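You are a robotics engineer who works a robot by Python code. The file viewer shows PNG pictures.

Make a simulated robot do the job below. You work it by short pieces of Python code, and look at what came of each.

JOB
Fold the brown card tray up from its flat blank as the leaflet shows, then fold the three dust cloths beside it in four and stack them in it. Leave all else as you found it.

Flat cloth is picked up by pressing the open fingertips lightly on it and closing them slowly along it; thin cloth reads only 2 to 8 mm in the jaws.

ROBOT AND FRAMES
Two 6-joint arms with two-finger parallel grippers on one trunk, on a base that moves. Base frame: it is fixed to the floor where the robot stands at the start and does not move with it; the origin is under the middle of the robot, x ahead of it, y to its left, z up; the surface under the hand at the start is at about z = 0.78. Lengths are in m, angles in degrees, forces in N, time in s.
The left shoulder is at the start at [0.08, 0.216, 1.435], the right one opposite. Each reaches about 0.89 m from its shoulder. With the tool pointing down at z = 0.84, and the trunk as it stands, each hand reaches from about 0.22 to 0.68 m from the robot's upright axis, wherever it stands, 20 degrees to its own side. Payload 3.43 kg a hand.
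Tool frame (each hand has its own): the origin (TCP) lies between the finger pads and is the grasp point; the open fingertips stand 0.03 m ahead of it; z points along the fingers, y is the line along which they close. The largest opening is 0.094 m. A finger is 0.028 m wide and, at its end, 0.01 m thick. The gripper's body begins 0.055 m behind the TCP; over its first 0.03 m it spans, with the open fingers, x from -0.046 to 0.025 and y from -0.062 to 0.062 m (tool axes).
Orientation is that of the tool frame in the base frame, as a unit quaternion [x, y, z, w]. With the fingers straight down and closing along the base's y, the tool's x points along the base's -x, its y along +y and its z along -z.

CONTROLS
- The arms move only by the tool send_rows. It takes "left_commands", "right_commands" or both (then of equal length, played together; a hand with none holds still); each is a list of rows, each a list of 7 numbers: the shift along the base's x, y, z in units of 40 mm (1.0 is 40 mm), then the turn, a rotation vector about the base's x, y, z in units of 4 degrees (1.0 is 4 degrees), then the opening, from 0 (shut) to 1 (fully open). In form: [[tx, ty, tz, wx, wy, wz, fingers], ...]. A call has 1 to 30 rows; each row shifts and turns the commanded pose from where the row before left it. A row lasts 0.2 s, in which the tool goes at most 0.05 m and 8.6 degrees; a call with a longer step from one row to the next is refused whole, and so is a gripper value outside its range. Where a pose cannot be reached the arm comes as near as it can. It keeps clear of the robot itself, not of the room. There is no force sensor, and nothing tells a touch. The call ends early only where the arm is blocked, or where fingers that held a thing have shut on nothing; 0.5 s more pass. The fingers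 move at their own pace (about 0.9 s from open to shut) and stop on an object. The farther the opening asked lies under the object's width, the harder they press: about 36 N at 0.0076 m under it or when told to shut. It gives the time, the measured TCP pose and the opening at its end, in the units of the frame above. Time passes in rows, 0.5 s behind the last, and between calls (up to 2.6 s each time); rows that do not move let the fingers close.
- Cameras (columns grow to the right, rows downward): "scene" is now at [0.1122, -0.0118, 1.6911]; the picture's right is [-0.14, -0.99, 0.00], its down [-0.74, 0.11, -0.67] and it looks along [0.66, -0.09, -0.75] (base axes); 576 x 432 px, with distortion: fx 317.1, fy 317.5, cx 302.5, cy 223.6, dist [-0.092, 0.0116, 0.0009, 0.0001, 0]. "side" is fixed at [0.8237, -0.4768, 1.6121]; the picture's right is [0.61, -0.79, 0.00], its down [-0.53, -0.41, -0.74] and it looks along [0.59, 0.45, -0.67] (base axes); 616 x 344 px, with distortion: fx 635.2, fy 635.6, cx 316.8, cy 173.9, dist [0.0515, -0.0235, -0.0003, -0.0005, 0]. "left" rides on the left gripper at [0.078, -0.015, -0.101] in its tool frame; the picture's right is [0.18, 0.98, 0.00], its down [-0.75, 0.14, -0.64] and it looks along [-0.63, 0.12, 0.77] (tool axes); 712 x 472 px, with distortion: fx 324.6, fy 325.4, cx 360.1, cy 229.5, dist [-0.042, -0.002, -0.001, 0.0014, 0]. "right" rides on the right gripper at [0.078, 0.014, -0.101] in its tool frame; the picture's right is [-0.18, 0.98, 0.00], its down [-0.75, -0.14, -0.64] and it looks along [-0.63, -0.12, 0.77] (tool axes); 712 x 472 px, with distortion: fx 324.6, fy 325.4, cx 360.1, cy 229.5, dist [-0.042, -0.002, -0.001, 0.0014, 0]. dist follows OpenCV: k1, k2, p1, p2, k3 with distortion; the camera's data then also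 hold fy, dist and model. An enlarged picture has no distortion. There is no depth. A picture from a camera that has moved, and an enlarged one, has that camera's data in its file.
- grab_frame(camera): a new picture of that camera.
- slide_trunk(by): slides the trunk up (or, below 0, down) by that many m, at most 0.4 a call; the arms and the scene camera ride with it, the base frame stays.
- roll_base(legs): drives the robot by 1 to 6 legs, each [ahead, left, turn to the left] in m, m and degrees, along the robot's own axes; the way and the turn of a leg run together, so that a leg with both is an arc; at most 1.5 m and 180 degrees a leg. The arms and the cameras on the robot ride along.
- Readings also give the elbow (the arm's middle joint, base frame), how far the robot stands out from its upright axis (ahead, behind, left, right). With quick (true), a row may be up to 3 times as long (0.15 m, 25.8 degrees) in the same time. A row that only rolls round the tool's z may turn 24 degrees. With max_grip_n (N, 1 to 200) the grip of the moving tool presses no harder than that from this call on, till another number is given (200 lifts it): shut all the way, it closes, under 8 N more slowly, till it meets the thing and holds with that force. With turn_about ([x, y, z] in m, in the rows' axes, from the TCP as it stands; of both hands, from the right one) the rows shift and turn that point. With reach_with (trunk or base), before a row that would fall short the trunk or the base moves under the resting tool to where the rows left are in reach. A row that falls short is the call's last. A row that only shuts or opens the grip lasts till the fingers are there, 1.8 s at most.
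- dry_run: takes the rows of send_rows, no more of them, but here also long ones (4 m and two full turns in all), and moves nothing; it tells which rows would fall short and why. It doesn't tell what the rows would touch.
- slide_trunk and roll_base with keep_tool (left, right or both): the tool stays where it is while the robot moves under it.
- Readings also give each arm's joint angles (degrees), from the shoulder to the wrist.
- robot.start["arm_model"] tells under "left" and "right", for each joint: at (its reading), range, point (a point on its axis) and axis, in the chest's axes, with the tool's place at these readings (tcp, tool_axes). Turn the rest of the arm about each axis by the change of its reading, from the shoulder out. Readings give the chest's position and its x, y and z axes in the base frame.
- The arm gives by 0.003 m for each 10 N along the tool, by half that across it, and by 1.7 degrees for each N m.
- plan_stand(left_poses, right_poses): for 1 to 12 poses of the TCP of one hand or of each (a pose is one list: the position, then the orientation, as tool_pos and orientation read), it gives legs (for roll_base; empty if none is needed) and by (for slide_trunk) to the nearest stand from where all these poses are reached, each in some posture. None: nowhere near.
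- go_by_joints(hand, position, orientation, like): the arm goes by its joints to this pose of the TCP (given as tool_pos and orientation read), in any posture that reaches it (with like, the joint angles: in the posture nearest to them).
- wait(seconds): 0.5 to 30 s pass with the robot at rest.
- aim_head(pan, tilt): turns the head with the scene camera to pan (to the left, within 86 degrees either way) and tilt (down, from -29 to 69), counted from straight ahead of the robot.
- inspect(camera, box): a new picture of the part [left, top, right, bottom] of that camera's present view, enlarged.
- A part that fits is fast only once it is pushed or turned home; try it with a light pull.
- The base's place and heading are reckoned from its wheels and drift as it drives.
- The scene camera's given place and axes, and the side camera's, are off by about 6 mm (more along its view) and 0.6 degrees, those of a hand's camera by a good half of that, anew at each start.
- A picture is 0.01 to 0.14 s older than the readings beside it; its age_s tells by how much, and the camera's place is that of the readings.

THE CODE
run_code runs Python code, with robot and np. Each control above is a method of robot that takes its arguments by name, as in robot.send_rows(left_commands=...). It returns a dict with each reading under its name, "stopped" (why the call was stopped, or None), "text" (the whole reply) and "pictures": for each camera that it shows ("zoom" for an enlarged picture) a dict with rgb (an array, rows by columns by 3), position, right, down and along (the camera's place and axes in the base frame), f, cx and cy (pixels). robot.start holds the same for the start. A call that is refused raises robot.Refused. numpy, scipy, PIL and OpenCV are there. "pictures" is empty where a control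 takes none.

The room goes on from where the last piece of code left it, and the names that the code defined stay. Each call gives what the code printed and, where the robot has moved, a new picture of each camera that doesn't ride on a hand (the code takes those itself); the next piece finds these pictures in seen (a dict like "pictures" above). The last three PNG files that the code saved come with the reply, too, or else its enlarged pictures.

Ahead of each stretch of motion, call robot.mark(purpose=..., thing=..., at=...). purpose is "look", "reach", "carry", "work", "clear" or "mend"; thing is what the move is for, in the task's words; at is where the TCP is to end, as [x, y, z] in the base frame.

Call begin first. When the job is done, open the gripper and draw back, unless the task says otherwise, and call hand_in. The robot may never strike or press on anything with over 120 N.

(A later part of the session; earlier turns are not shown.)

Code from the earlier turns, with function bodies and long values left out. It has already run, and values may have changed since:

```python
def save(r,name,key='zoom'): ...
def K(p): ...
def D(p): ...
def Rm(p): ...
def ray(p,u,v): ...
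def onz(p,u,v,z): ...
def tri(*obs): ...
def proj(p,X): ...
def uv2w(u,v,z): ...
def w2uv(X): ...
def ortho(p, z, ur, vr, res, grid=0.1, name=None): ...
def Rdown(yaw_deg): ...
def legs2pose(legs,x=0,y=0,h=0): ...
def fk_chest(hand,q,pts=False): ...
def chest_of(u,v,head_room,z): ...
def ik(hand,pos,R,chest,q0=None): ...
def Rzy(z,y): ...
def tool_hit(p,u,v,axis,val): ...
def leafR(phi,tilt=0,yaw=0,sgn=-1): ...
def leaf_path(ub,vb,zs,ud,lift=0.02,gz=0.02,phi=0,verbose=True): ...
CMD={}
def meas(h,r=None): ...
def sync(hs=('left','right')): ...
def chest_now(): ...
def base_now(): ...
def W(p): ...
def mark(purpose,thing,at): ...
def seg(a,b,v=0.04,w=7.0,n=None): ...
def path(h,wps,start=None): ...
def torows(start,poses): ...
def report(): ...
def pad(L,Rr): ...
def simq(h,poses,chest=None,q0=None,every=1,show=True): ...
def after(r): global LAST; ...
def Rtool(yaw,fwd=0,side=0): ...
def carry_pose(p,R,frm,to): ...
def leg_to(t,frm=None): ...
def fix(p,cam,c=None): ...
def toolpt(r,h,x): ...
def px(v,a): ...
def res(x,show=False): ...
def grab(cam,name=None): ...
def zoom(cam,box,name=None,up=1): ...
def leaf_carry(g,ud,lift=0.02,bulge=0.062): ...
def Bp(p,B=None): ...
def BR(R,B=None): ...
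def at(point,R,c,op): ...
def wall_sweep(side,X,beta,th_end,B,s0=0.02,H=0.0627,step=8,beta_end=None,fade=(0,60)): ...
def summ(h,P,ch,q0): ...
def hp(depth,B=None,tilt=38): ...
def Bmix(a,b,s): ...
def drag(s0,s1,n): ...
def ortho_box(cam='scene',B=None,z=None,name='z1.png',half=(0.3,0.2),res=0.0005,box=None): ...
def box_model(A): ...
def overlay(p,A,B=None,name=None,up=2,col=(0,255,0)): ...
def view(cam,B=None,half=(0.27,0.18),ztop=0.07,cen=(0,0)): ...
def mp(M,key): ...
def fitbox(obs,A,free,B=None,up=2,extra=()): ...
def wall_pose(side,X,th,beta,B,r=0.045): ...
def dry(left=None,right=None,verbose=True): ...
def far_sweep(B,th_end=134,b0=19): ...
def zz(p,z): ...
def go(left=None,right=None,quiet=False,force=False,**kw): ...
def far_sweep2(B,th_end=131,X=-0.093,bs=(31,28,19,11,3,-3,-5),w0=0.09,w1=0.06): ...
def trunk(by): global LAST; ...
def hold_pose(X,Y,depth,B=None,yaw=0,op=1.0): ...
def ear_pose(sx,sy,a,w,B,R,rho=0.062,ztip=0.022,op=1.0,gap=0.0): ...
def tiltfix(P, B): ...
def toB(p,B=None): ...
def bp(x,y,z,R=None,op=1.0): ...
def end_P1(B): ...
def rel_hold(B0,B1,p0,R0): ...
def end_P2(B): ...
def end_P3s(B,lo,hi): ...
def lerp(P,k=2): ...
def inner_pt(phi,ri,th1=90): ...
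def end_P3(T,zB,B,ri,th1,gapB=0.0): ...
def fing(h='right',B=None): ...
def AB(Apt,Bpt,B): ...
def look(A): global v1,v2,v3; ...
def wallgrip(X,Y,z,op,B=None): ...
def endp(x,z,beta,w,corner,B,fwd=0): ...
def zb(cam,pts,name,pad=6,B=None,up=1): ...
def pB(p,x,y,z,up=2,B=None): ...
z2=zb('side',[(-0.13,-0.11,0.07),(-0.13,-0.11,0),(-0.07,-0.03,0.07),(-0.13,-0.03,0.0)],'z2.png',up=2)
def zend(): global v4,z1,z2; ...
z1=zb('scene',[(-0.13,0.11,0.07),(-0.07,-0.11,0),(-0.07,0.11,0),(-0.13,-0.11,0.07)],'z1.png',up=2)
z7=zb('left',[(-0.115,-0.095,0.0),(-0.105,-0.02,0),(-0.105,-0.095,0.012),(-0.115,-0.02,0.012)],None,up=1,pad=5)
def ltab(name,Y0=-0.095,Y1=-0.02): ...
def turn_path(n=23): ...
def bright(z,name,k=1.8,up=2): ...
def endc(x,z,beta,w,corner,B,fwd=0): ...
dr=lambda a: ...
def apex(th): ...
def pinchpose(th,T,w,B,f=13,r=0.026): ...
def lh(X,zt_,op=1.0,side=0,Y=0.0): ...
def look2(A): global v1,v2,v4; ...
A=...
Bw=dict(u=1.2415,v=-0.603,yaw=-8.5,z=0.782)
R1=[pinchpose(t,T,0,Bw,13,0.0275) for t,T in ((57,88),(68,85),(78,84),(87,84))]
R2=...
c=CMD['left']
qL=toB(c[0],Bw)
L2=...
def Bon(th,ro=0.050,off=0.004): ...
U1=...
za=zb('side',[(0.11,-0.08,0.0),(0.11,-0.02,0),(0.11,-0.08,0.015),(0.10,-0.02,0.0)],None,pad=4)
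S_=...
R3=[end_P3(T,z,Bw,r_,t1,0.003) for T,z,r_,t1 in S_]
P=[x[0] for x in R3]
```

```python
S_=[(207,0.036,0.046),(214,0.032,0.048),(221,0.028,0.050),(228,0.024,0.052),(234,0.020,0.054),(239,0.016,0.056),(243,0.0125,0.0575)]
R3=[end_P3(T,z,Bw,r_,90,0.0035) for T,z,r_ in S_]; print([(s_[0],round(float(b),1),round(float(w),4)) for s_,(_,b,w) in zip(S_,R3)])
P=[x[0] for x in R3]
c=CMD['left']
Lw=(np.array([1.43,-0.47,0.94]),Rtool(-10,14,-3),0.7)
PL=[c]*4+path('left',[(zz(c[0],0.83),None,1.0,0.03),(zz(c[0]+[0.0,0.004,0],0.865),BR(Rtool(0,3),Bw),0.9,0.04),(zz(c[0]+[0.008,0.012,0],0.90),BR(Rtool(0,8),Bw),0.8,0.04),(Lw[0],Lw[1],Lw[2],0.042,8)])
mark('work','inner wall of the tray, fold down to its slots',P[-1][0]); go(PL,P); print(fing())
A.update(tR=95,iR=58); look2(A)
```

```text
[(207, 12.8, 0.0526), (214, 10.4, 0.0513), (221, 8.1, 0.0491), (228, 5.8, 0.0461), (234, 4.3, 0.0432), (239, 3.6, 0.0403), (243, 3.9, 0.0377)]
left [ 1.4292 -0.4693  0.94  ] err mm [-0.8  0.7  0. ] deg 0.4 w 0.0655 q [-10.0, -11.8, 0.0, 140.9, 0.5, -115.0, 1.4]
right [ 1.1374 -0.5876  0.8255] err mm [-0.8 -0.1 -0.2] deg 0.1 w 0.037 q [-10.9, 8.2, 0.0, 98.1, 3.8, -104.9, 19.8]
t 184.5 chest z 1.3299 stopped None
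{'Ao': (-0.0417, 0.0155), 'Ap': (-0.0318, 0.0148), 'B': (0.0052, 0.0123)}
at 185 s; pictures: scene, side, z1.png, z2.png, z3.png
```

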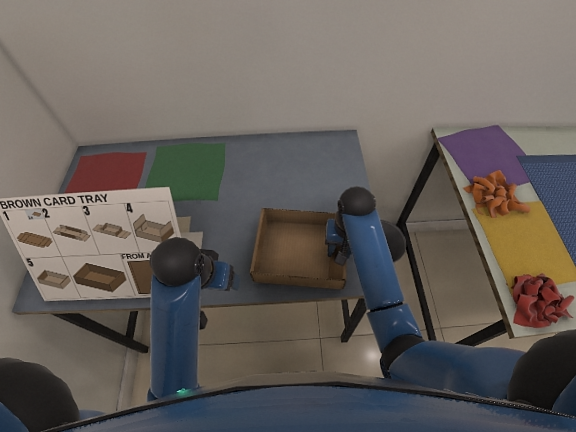

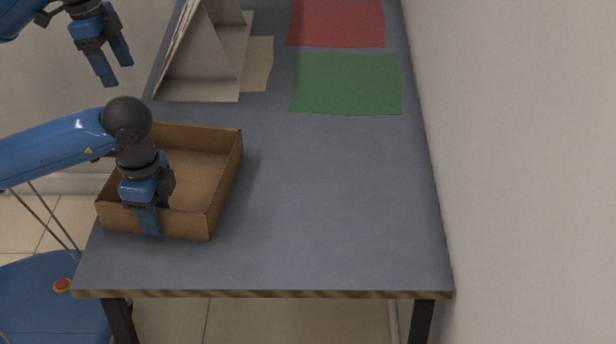

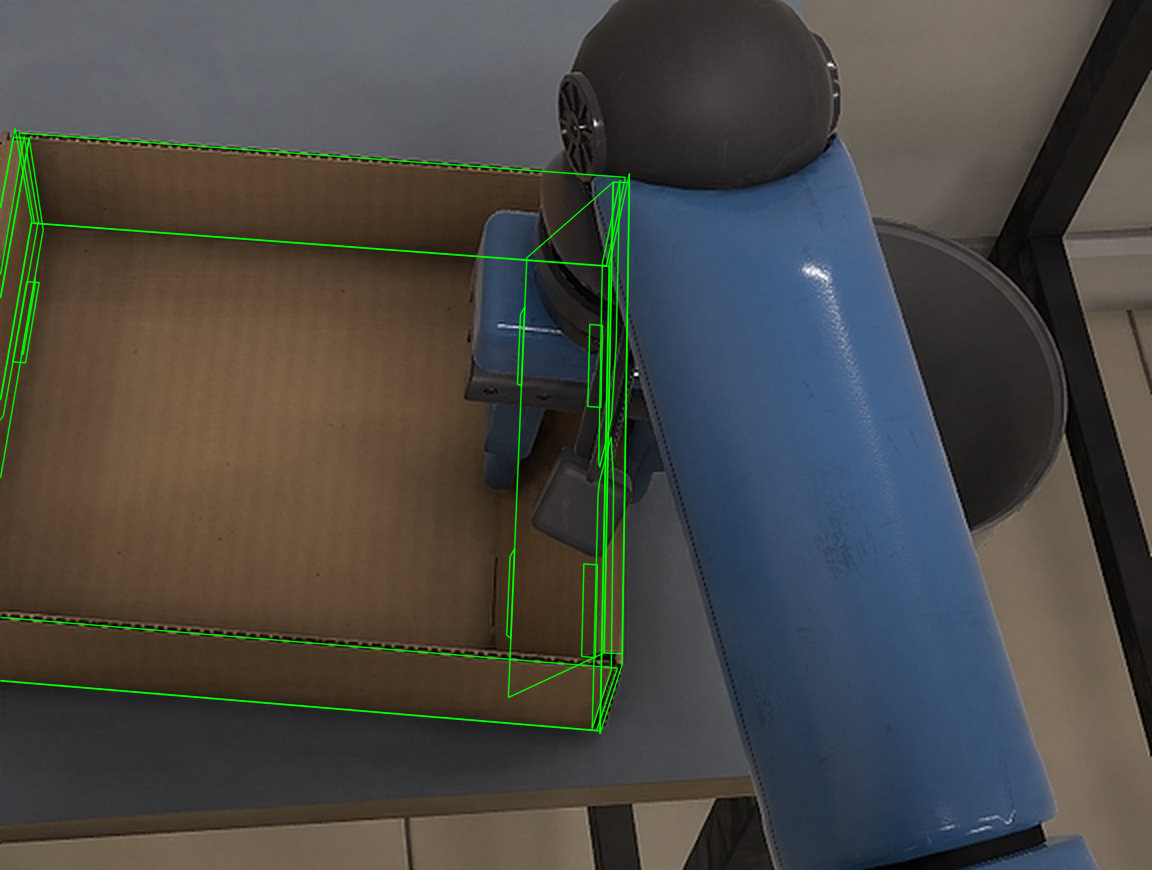

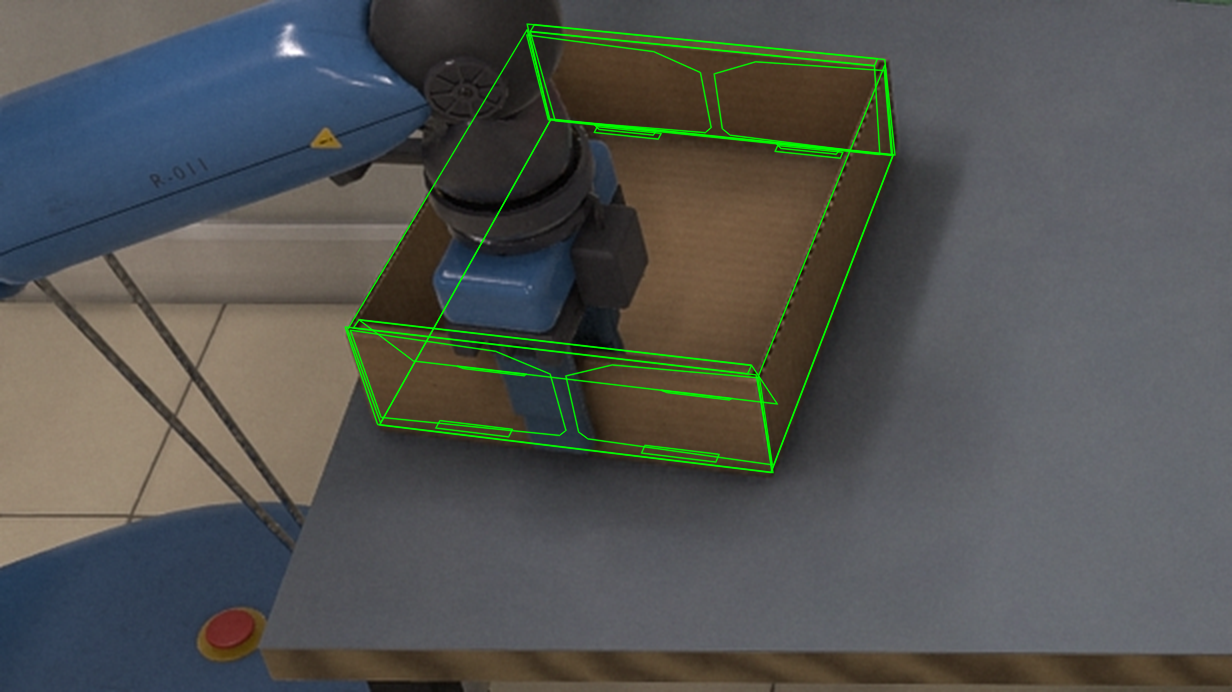

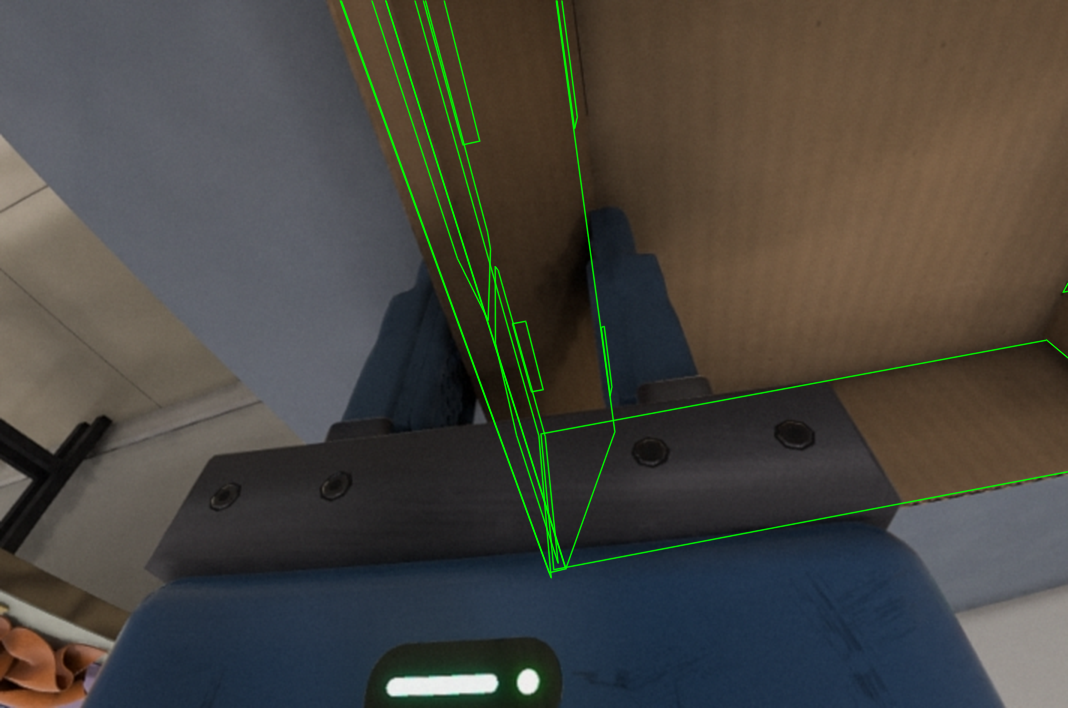

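```python
P=[CMD['right']]+[endp(x,z,b,w,'B',Bw) for x,z,b,w in ((0.0045,0.0115,1.5,0.030),(0.0042,0.0115,1.0,0.022),(0.003,0.0118,1.8,0.013),(-0.0025,0.0125,3.2,0.0))]
R_=lerp(P,2)+[P[-1]]
mark('work','card tray: press the inner wall out against the ears',R_[-1][0])
r=go(right=R_); print(fing('right'))
def zend2():
    global z1,z2,z7
    z1=zb('scene',[(-0.13,0.11,0.07),(-0.07,0.0,0),(-0.07,0.11,0),(-0.13,0.0,0.07)],'z1.png',up=2)
    z2=zb('side',[(-0.13,-0.11,0.07),(-0.13,-0.11,0),(-0.07,-0.03,0.07),(-0.13,-0.03,0.0)],'z2.png',up=2)
    z7=zb('right',[(-0.12,0.08,0.0),(-0.095,0.02,0),(-0.095,0.08,0),(-0.12,0.02,0.0)],None,up=1,pad=5); bright(z7,'z3.png',2.2)
zend2()
```

```text
left [ 1.4298 -0.4685  0.9398] err mm [-0.2  1.5 -0.2] deg 0.3 w 0.0655 q [-10.0, -12.2, 0.0, 141.1, 0.4, -114.3, 1.4]
right [ 1.1273 -0.5864  0.8258] err mm [ 0.2 -0.5  1.3] deg 0.5 w 0.0152 q [-9.7, 7.8, 0.0, 98.6, 3.4, -105.1, 18.3]
t 186.6 chest z 1.3299 stopped None
{'Ao': (-0.0205, 0.0149), 'Ap': (-0.0105, 0.0143), 'B': (0.0047, 0.0134)}
at 187 s; pictures: scene, side, z1.png, z2.png, z3.png
```

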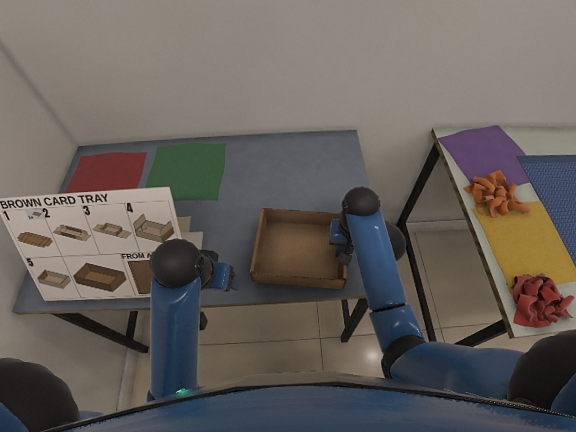

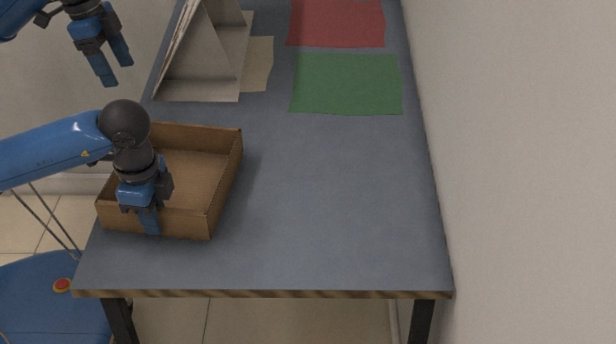

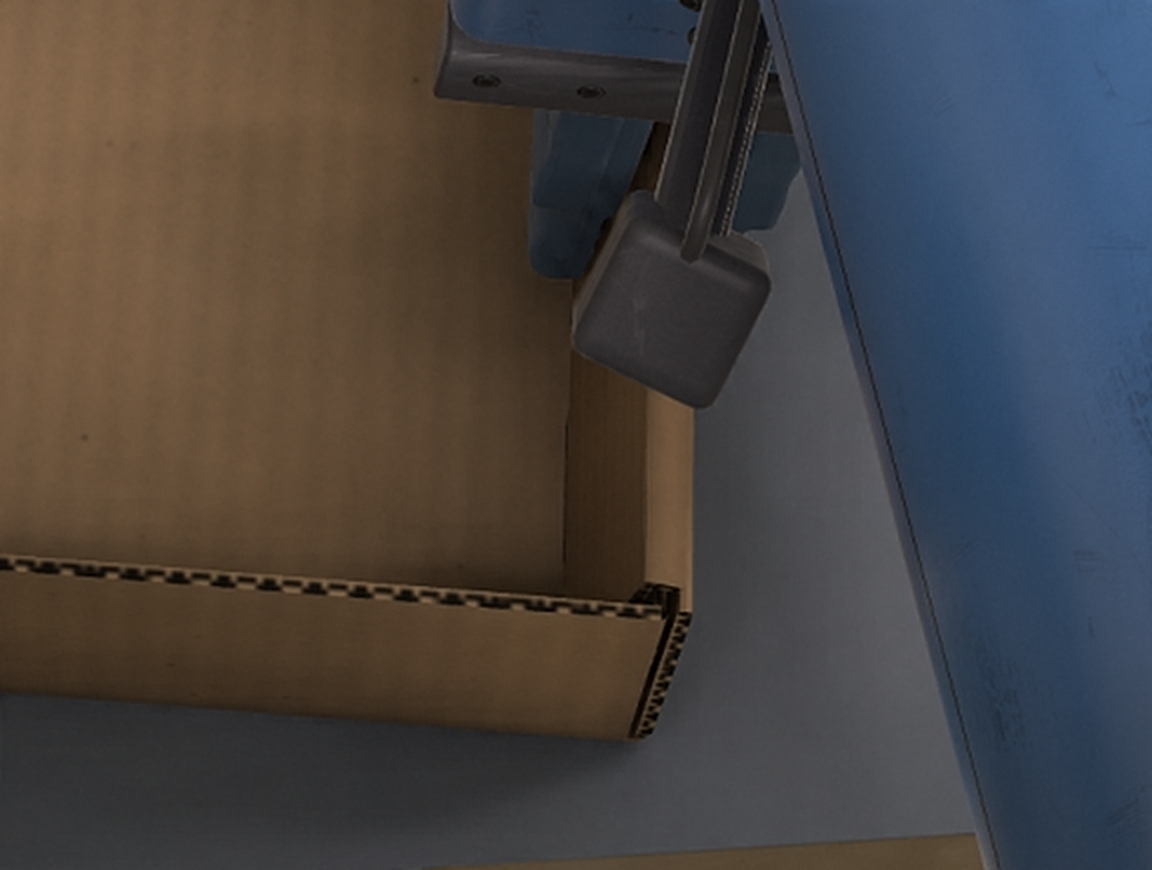

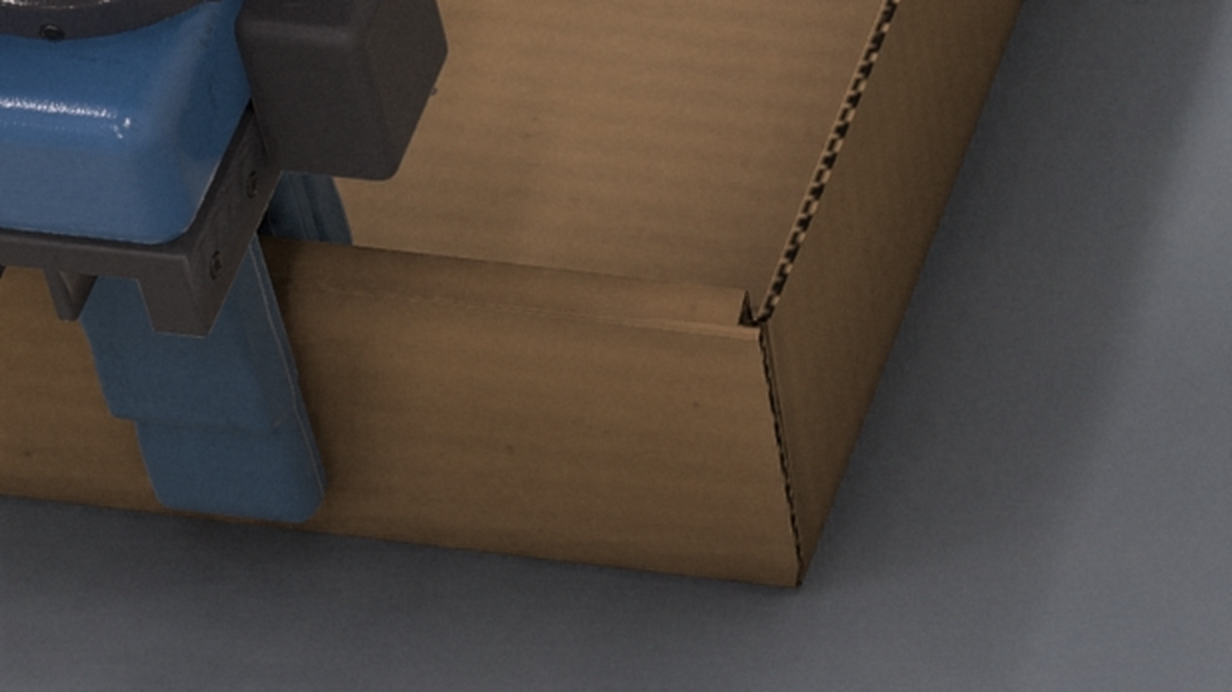

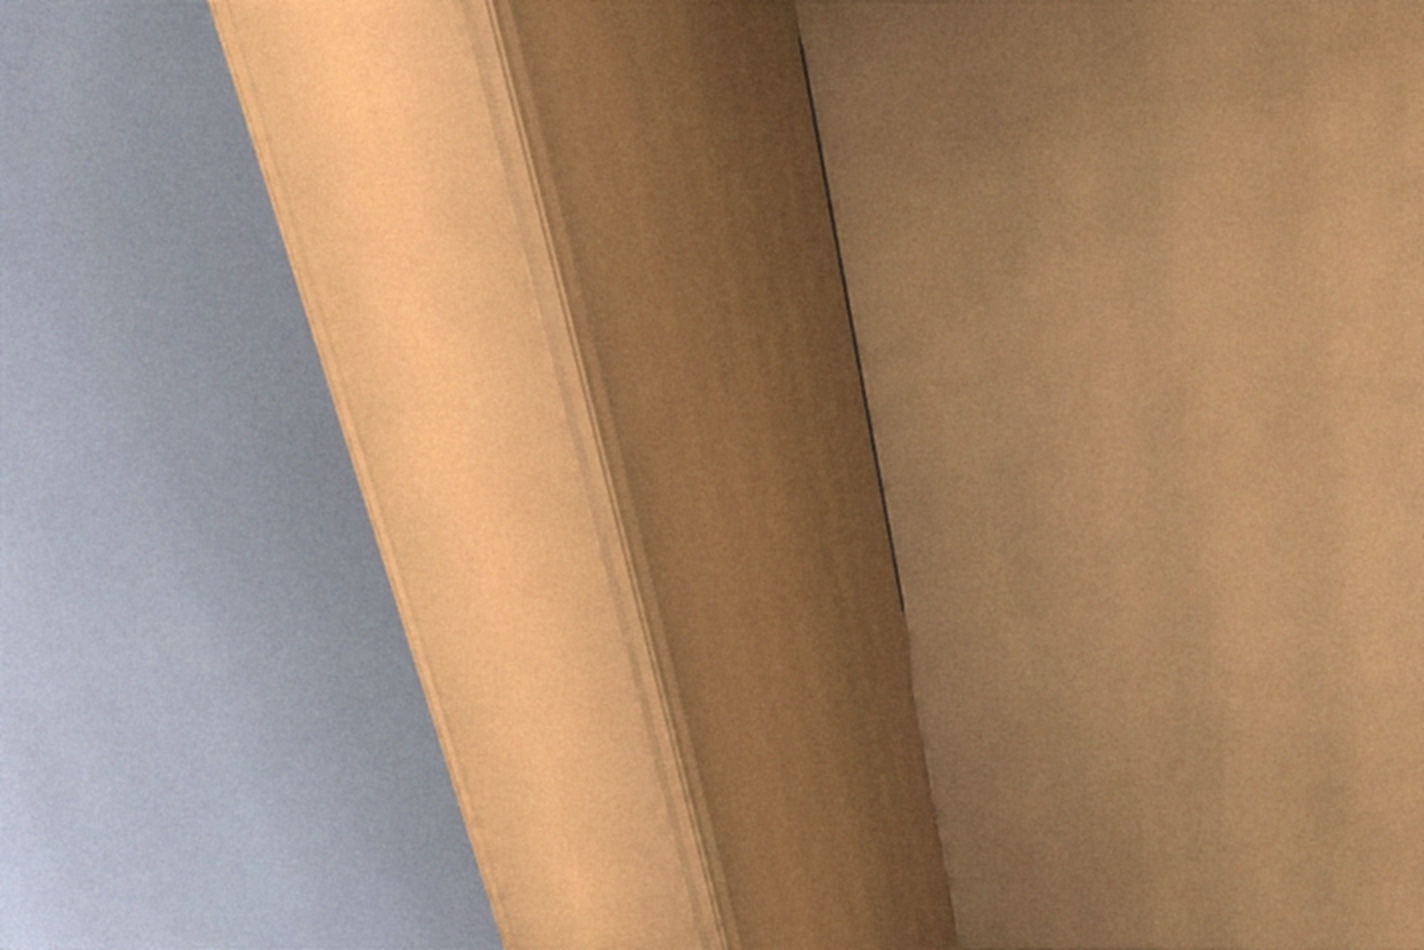

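```python
print(pB(z1,567,425,0.001),pB(z1,564,560,0.001),pB(z1,643,740,0))
P=[CMD['right'],endp(-0.0022,0.0145,6.0,0.0,'B',Bw)]
R_=lerp(P,2)+[P[-1]]
r=go(right=R_); print(fing('right')); zend2()
```

```text
[-0.101   0.0361  0.001 ] [-0.1012  0.0631  0.001 ] [-0.1164  0.0961  0.    ]
left [ 1.4294 -0.469   0.9397] err mm [-0.6  1.  -0.3] deg 0.3 w 0.0655 q [-10.0, -12.2, 0.0, 141.1, 0.4, -114.4, 1.4]
right [ 1.1245 -0.5842  0.826 ] err mm [-0.9  1.5 -0.3] deg 0.5 w 0.0144 q [-8.3, 7.0, 0.0, 99.6, 5.6, -104.7, 17.5]
t 187.9 chest z 1.3298 stopped None
{'Ao': (-0.0181, 0.0158), 'Ap': (-0.0081, 0.0149), 'B': (0.0062, 0.0134)}
at 188 s; pictures: scene, side, z1.png, z2.png, z3.png
```

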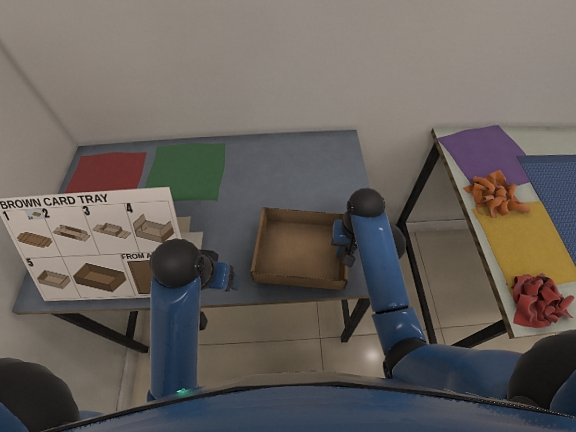

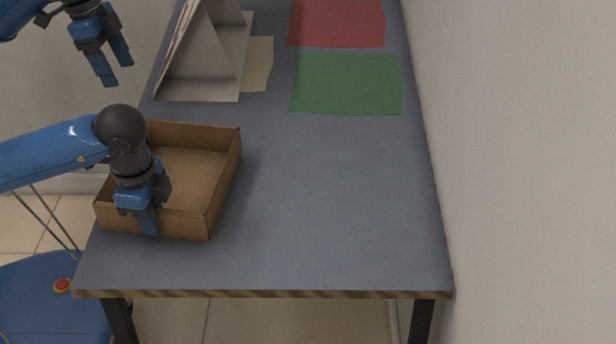

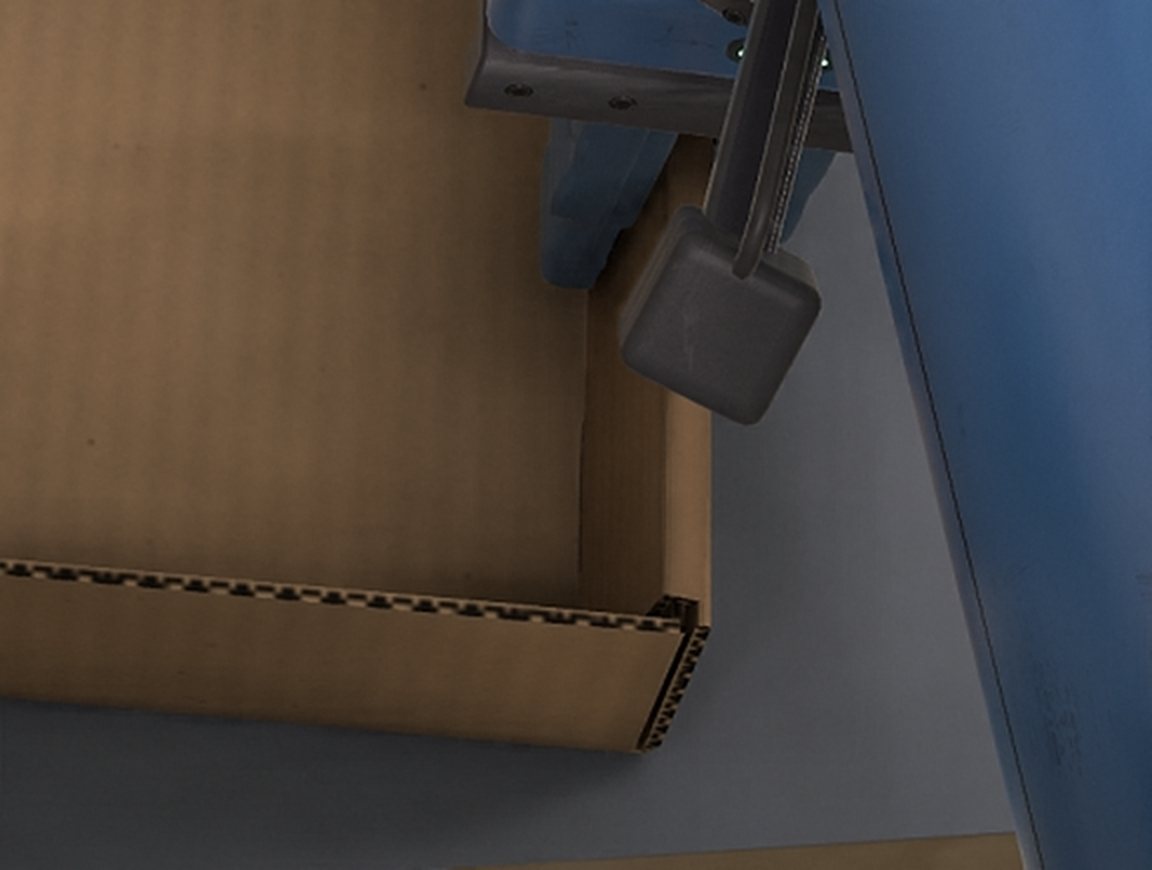

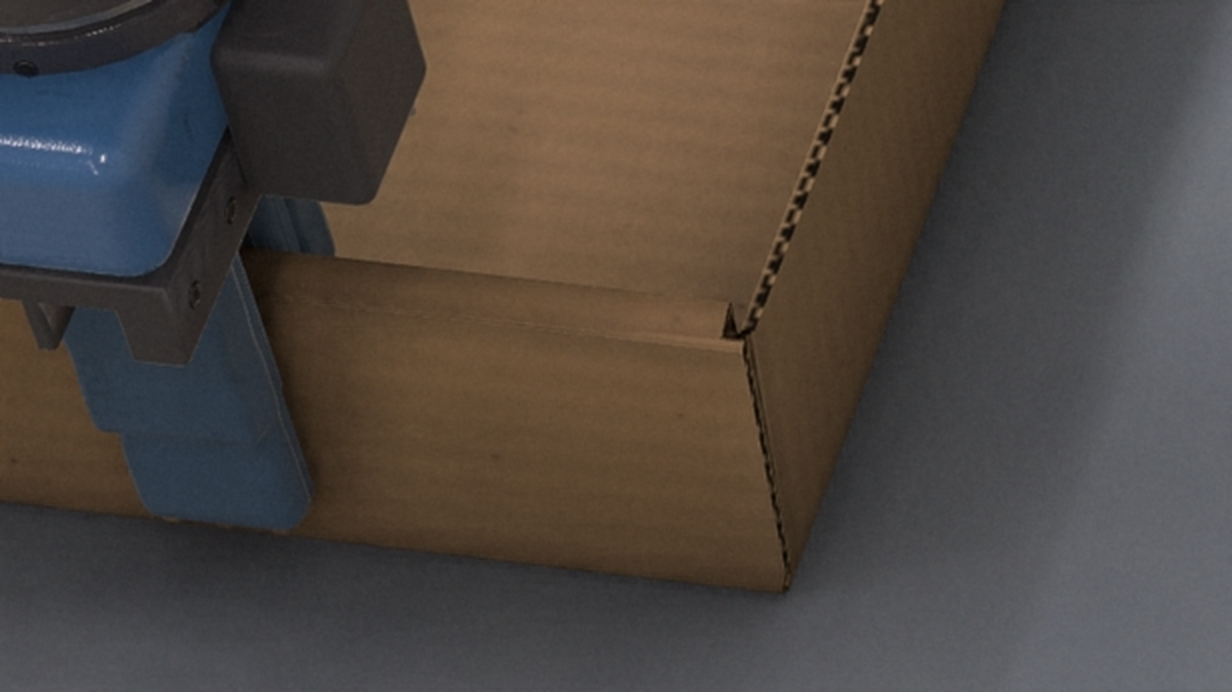

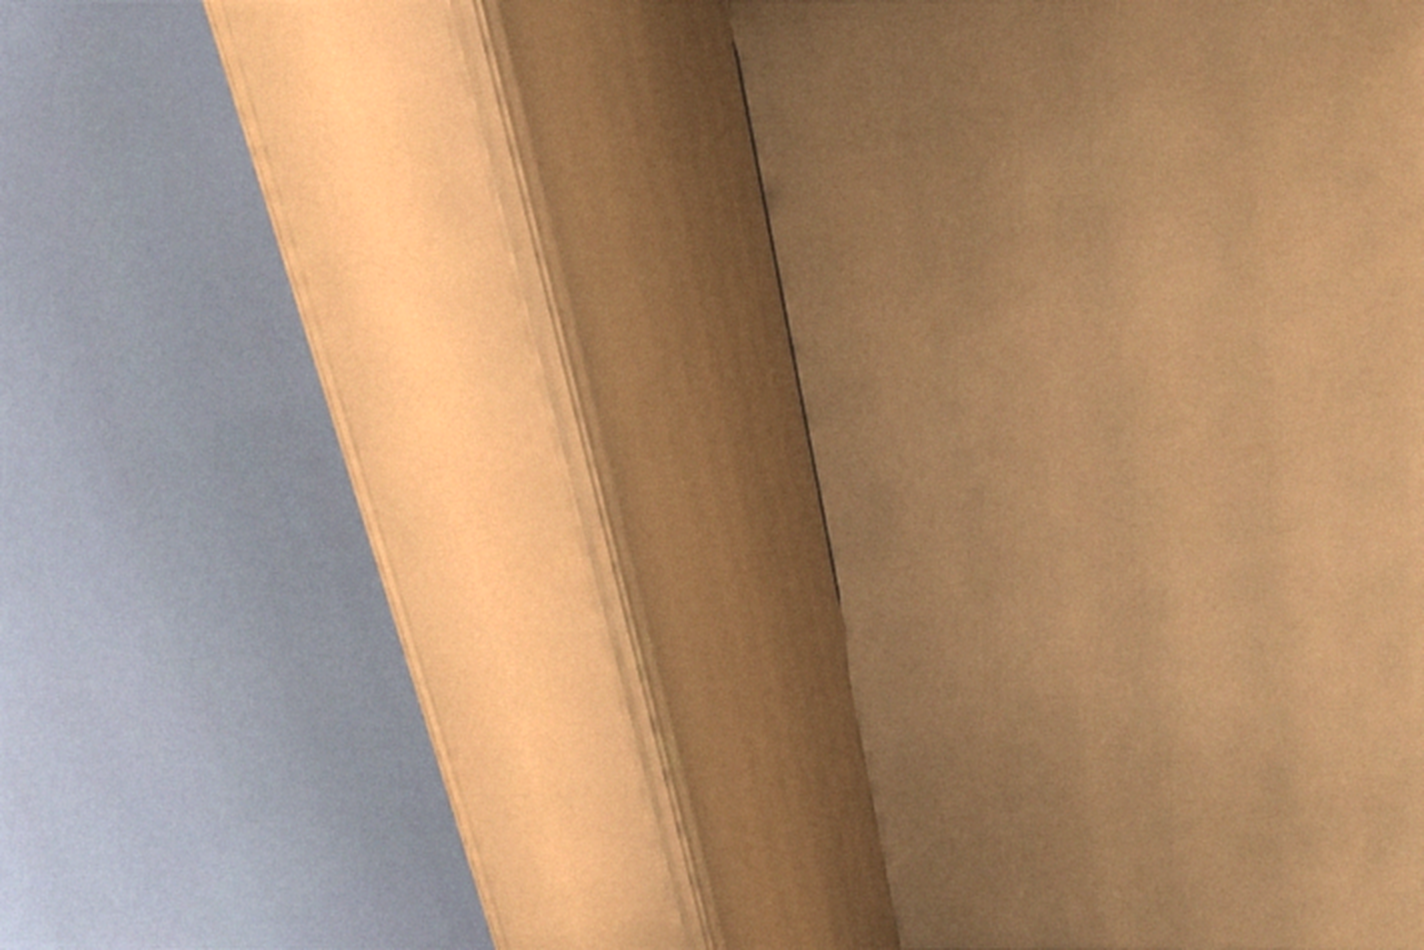

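```python
print(pB(z1,582,435,0.001),pB(z1,580,570,0.001),pB(z1,648,752,0))
P=[CMD['right'],endp(-0.0025,0.012,0.5,0.0,'B',Bw)]
mark('work','card tray: press the inner wall down into its slots',endp(-0.0025,0.004,0.5,0.0,'B',Bw)[0])
r=go(right=lerp(P,2),quiet=True)
P=[CMD['right'],endp(-0.0025,0.012,0.5,0.0,'B',Bw),endp(-0.0025,0.004,0.5,0.0,'B',Bw)]
r=go(right=lerp(P,3)+[P[-1]],max_grip_n=12); print(fing('right')); zend2()
```

```text
[-0.1041  0.0375  0.001 ] [-0.1044  0.0644  0.001 ] [-0.1177  0.0979  0.    ]
left [ 1.4295 -0.4675  0.9399] err mm [-0.5  2.5 -0.1] deg 0.3 w 0.0655 q [-10.0, -12.3, 0.0, 141.0, 0.4, -114.3, 1.4]
right [ 1.128  -0.5843  0.8236] err mm [-0.5  1.8  7.6] deg 0.8 w 0.0152 q [-11.3, 7.9, 0.0, 98.1, 0.5, -105.2, 19.2]
t 190.1 chest z 1.33 stopped None
{'Ao': (-0.0195, 0.0119), 'Ap': (-0.0095, 0.0117), 'B': (0.0057, 0.0115)}
at 190 s; pictures: scene, side, z1.png, z2.png, z3.png
```

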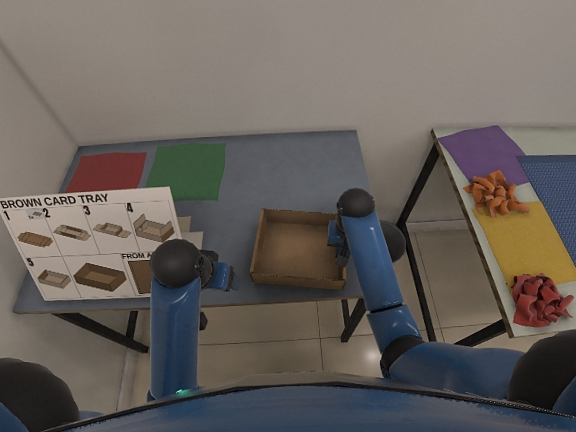

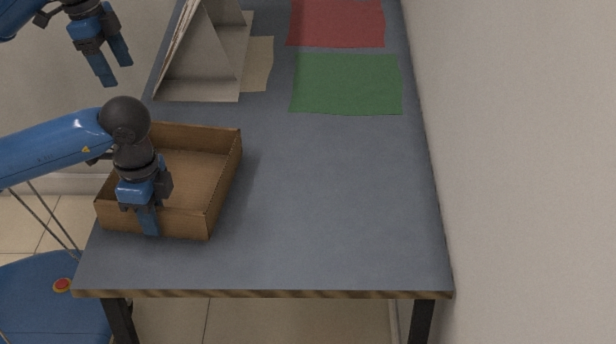

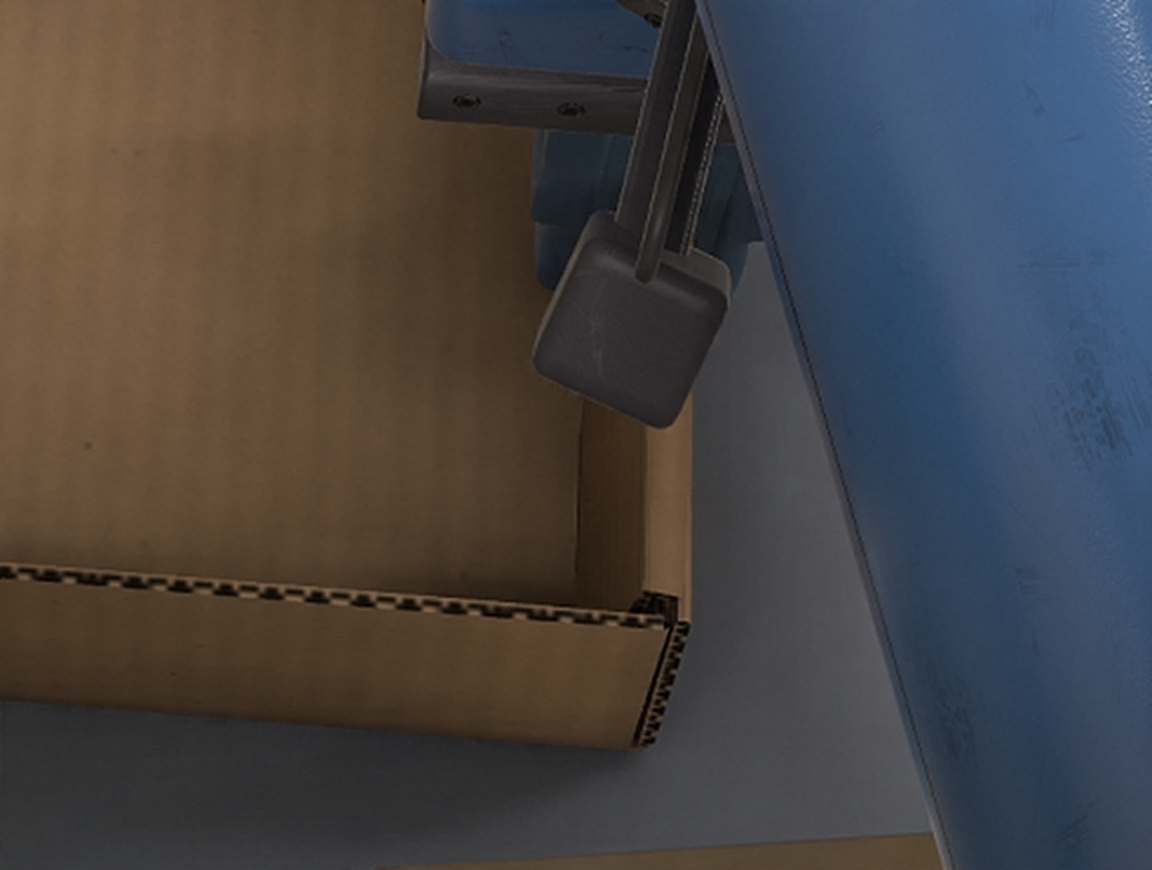

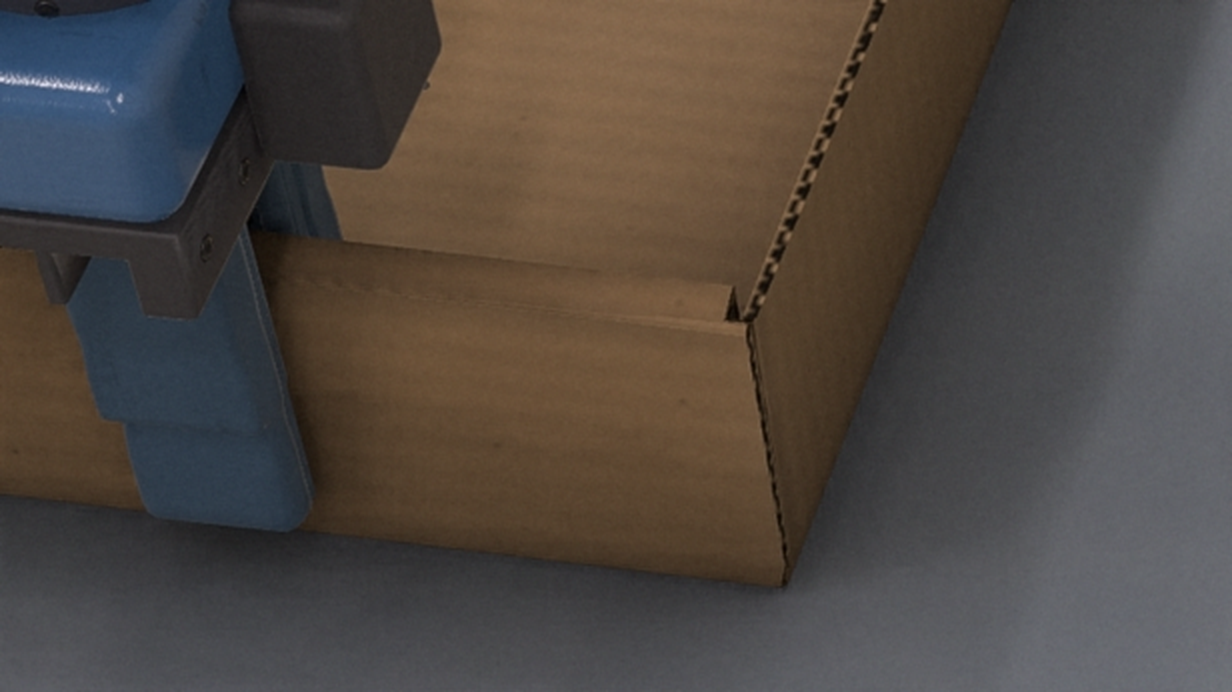

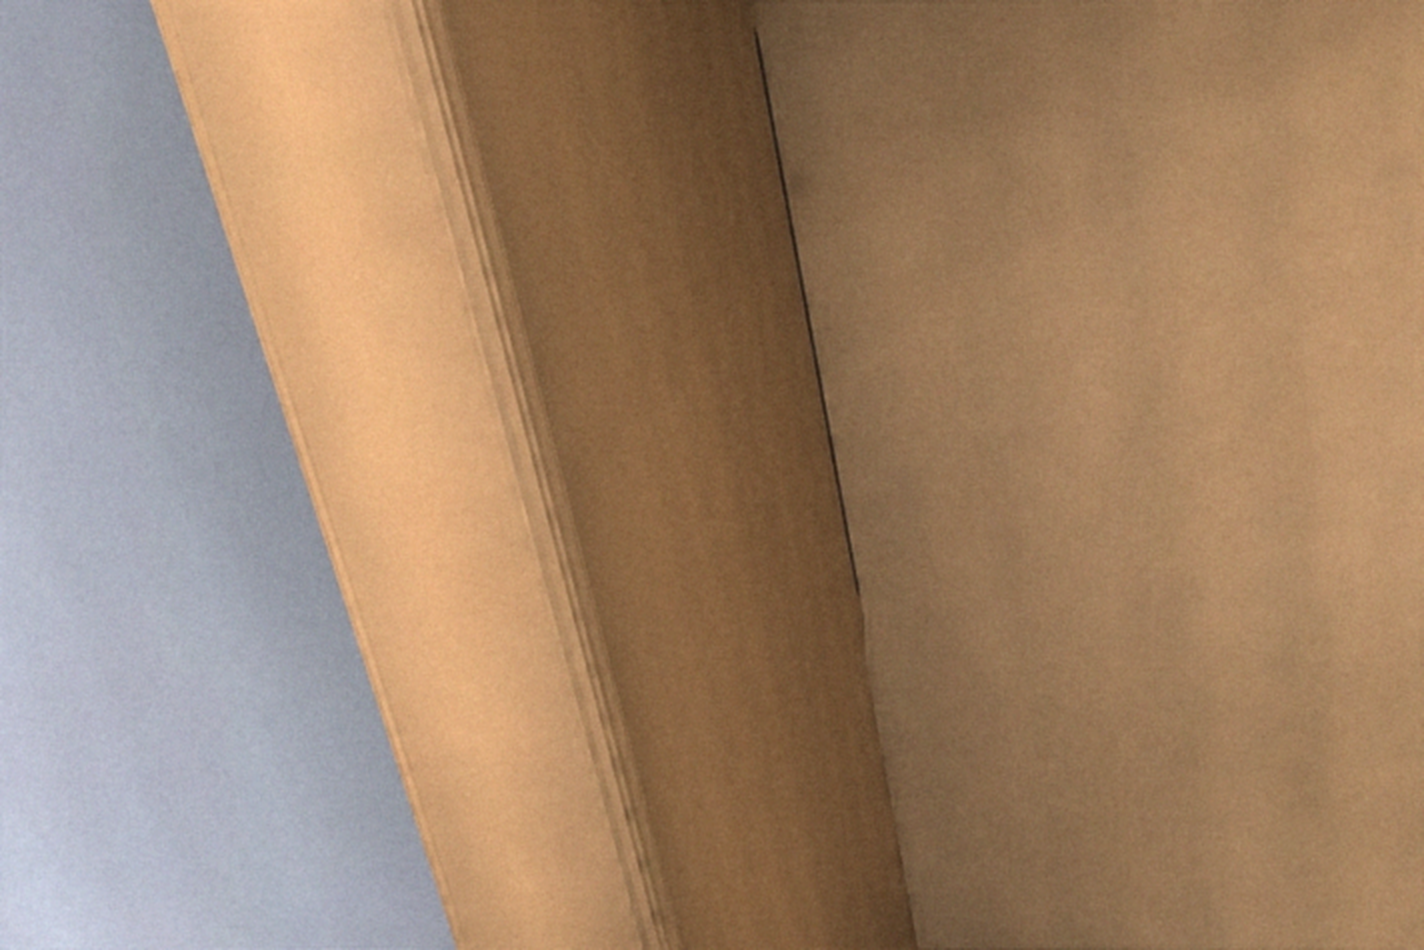

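```python
P=[CMD['right'],endp(-0.002,0.0118,2.0,0.0,'B',Bw)]
mark('work','card tray: press the inner wall out against the ears',P[-1][0])
r=go(right=lerp(P,2),quiet=True)
P=[CMD['right'],endp(-0.002,0.0125,2.5,0.0,'B',Bw),endp(-0.0018,0.014,5.5,0.0,'B',Bw)]
r=go(right=lerp(P,2)+[P[-1]],max_grip_n=200); print(fing('right')); zend2()
```

```text
left [ 1.4293 -0.4689  0.9397] err mm [-0.7  1.1 -0.3] deg 0.3 w 0.0655 q [-10.0, -12.2, 0.0, 141.1, 0.4, -114.4, 1.4]
right [ 1.1245 -0.5842  0.8257] err mm [-0.7  1.5 -0.2] deg 0.2 w 0.0133 q [-8.4, 7.2, 0.0, 99.3, 5.4, -105.0, 17.8]
t 192.0 chest z 1.3299 stopped None
{'Ao': (-0.0174, 0.0154), 'Ap': (-0.0074, 0.0145), 'B': (0.0058, 0.0132)}
at 192 s; pictures: scene, side, z1.png, z2.png, z3.png
```

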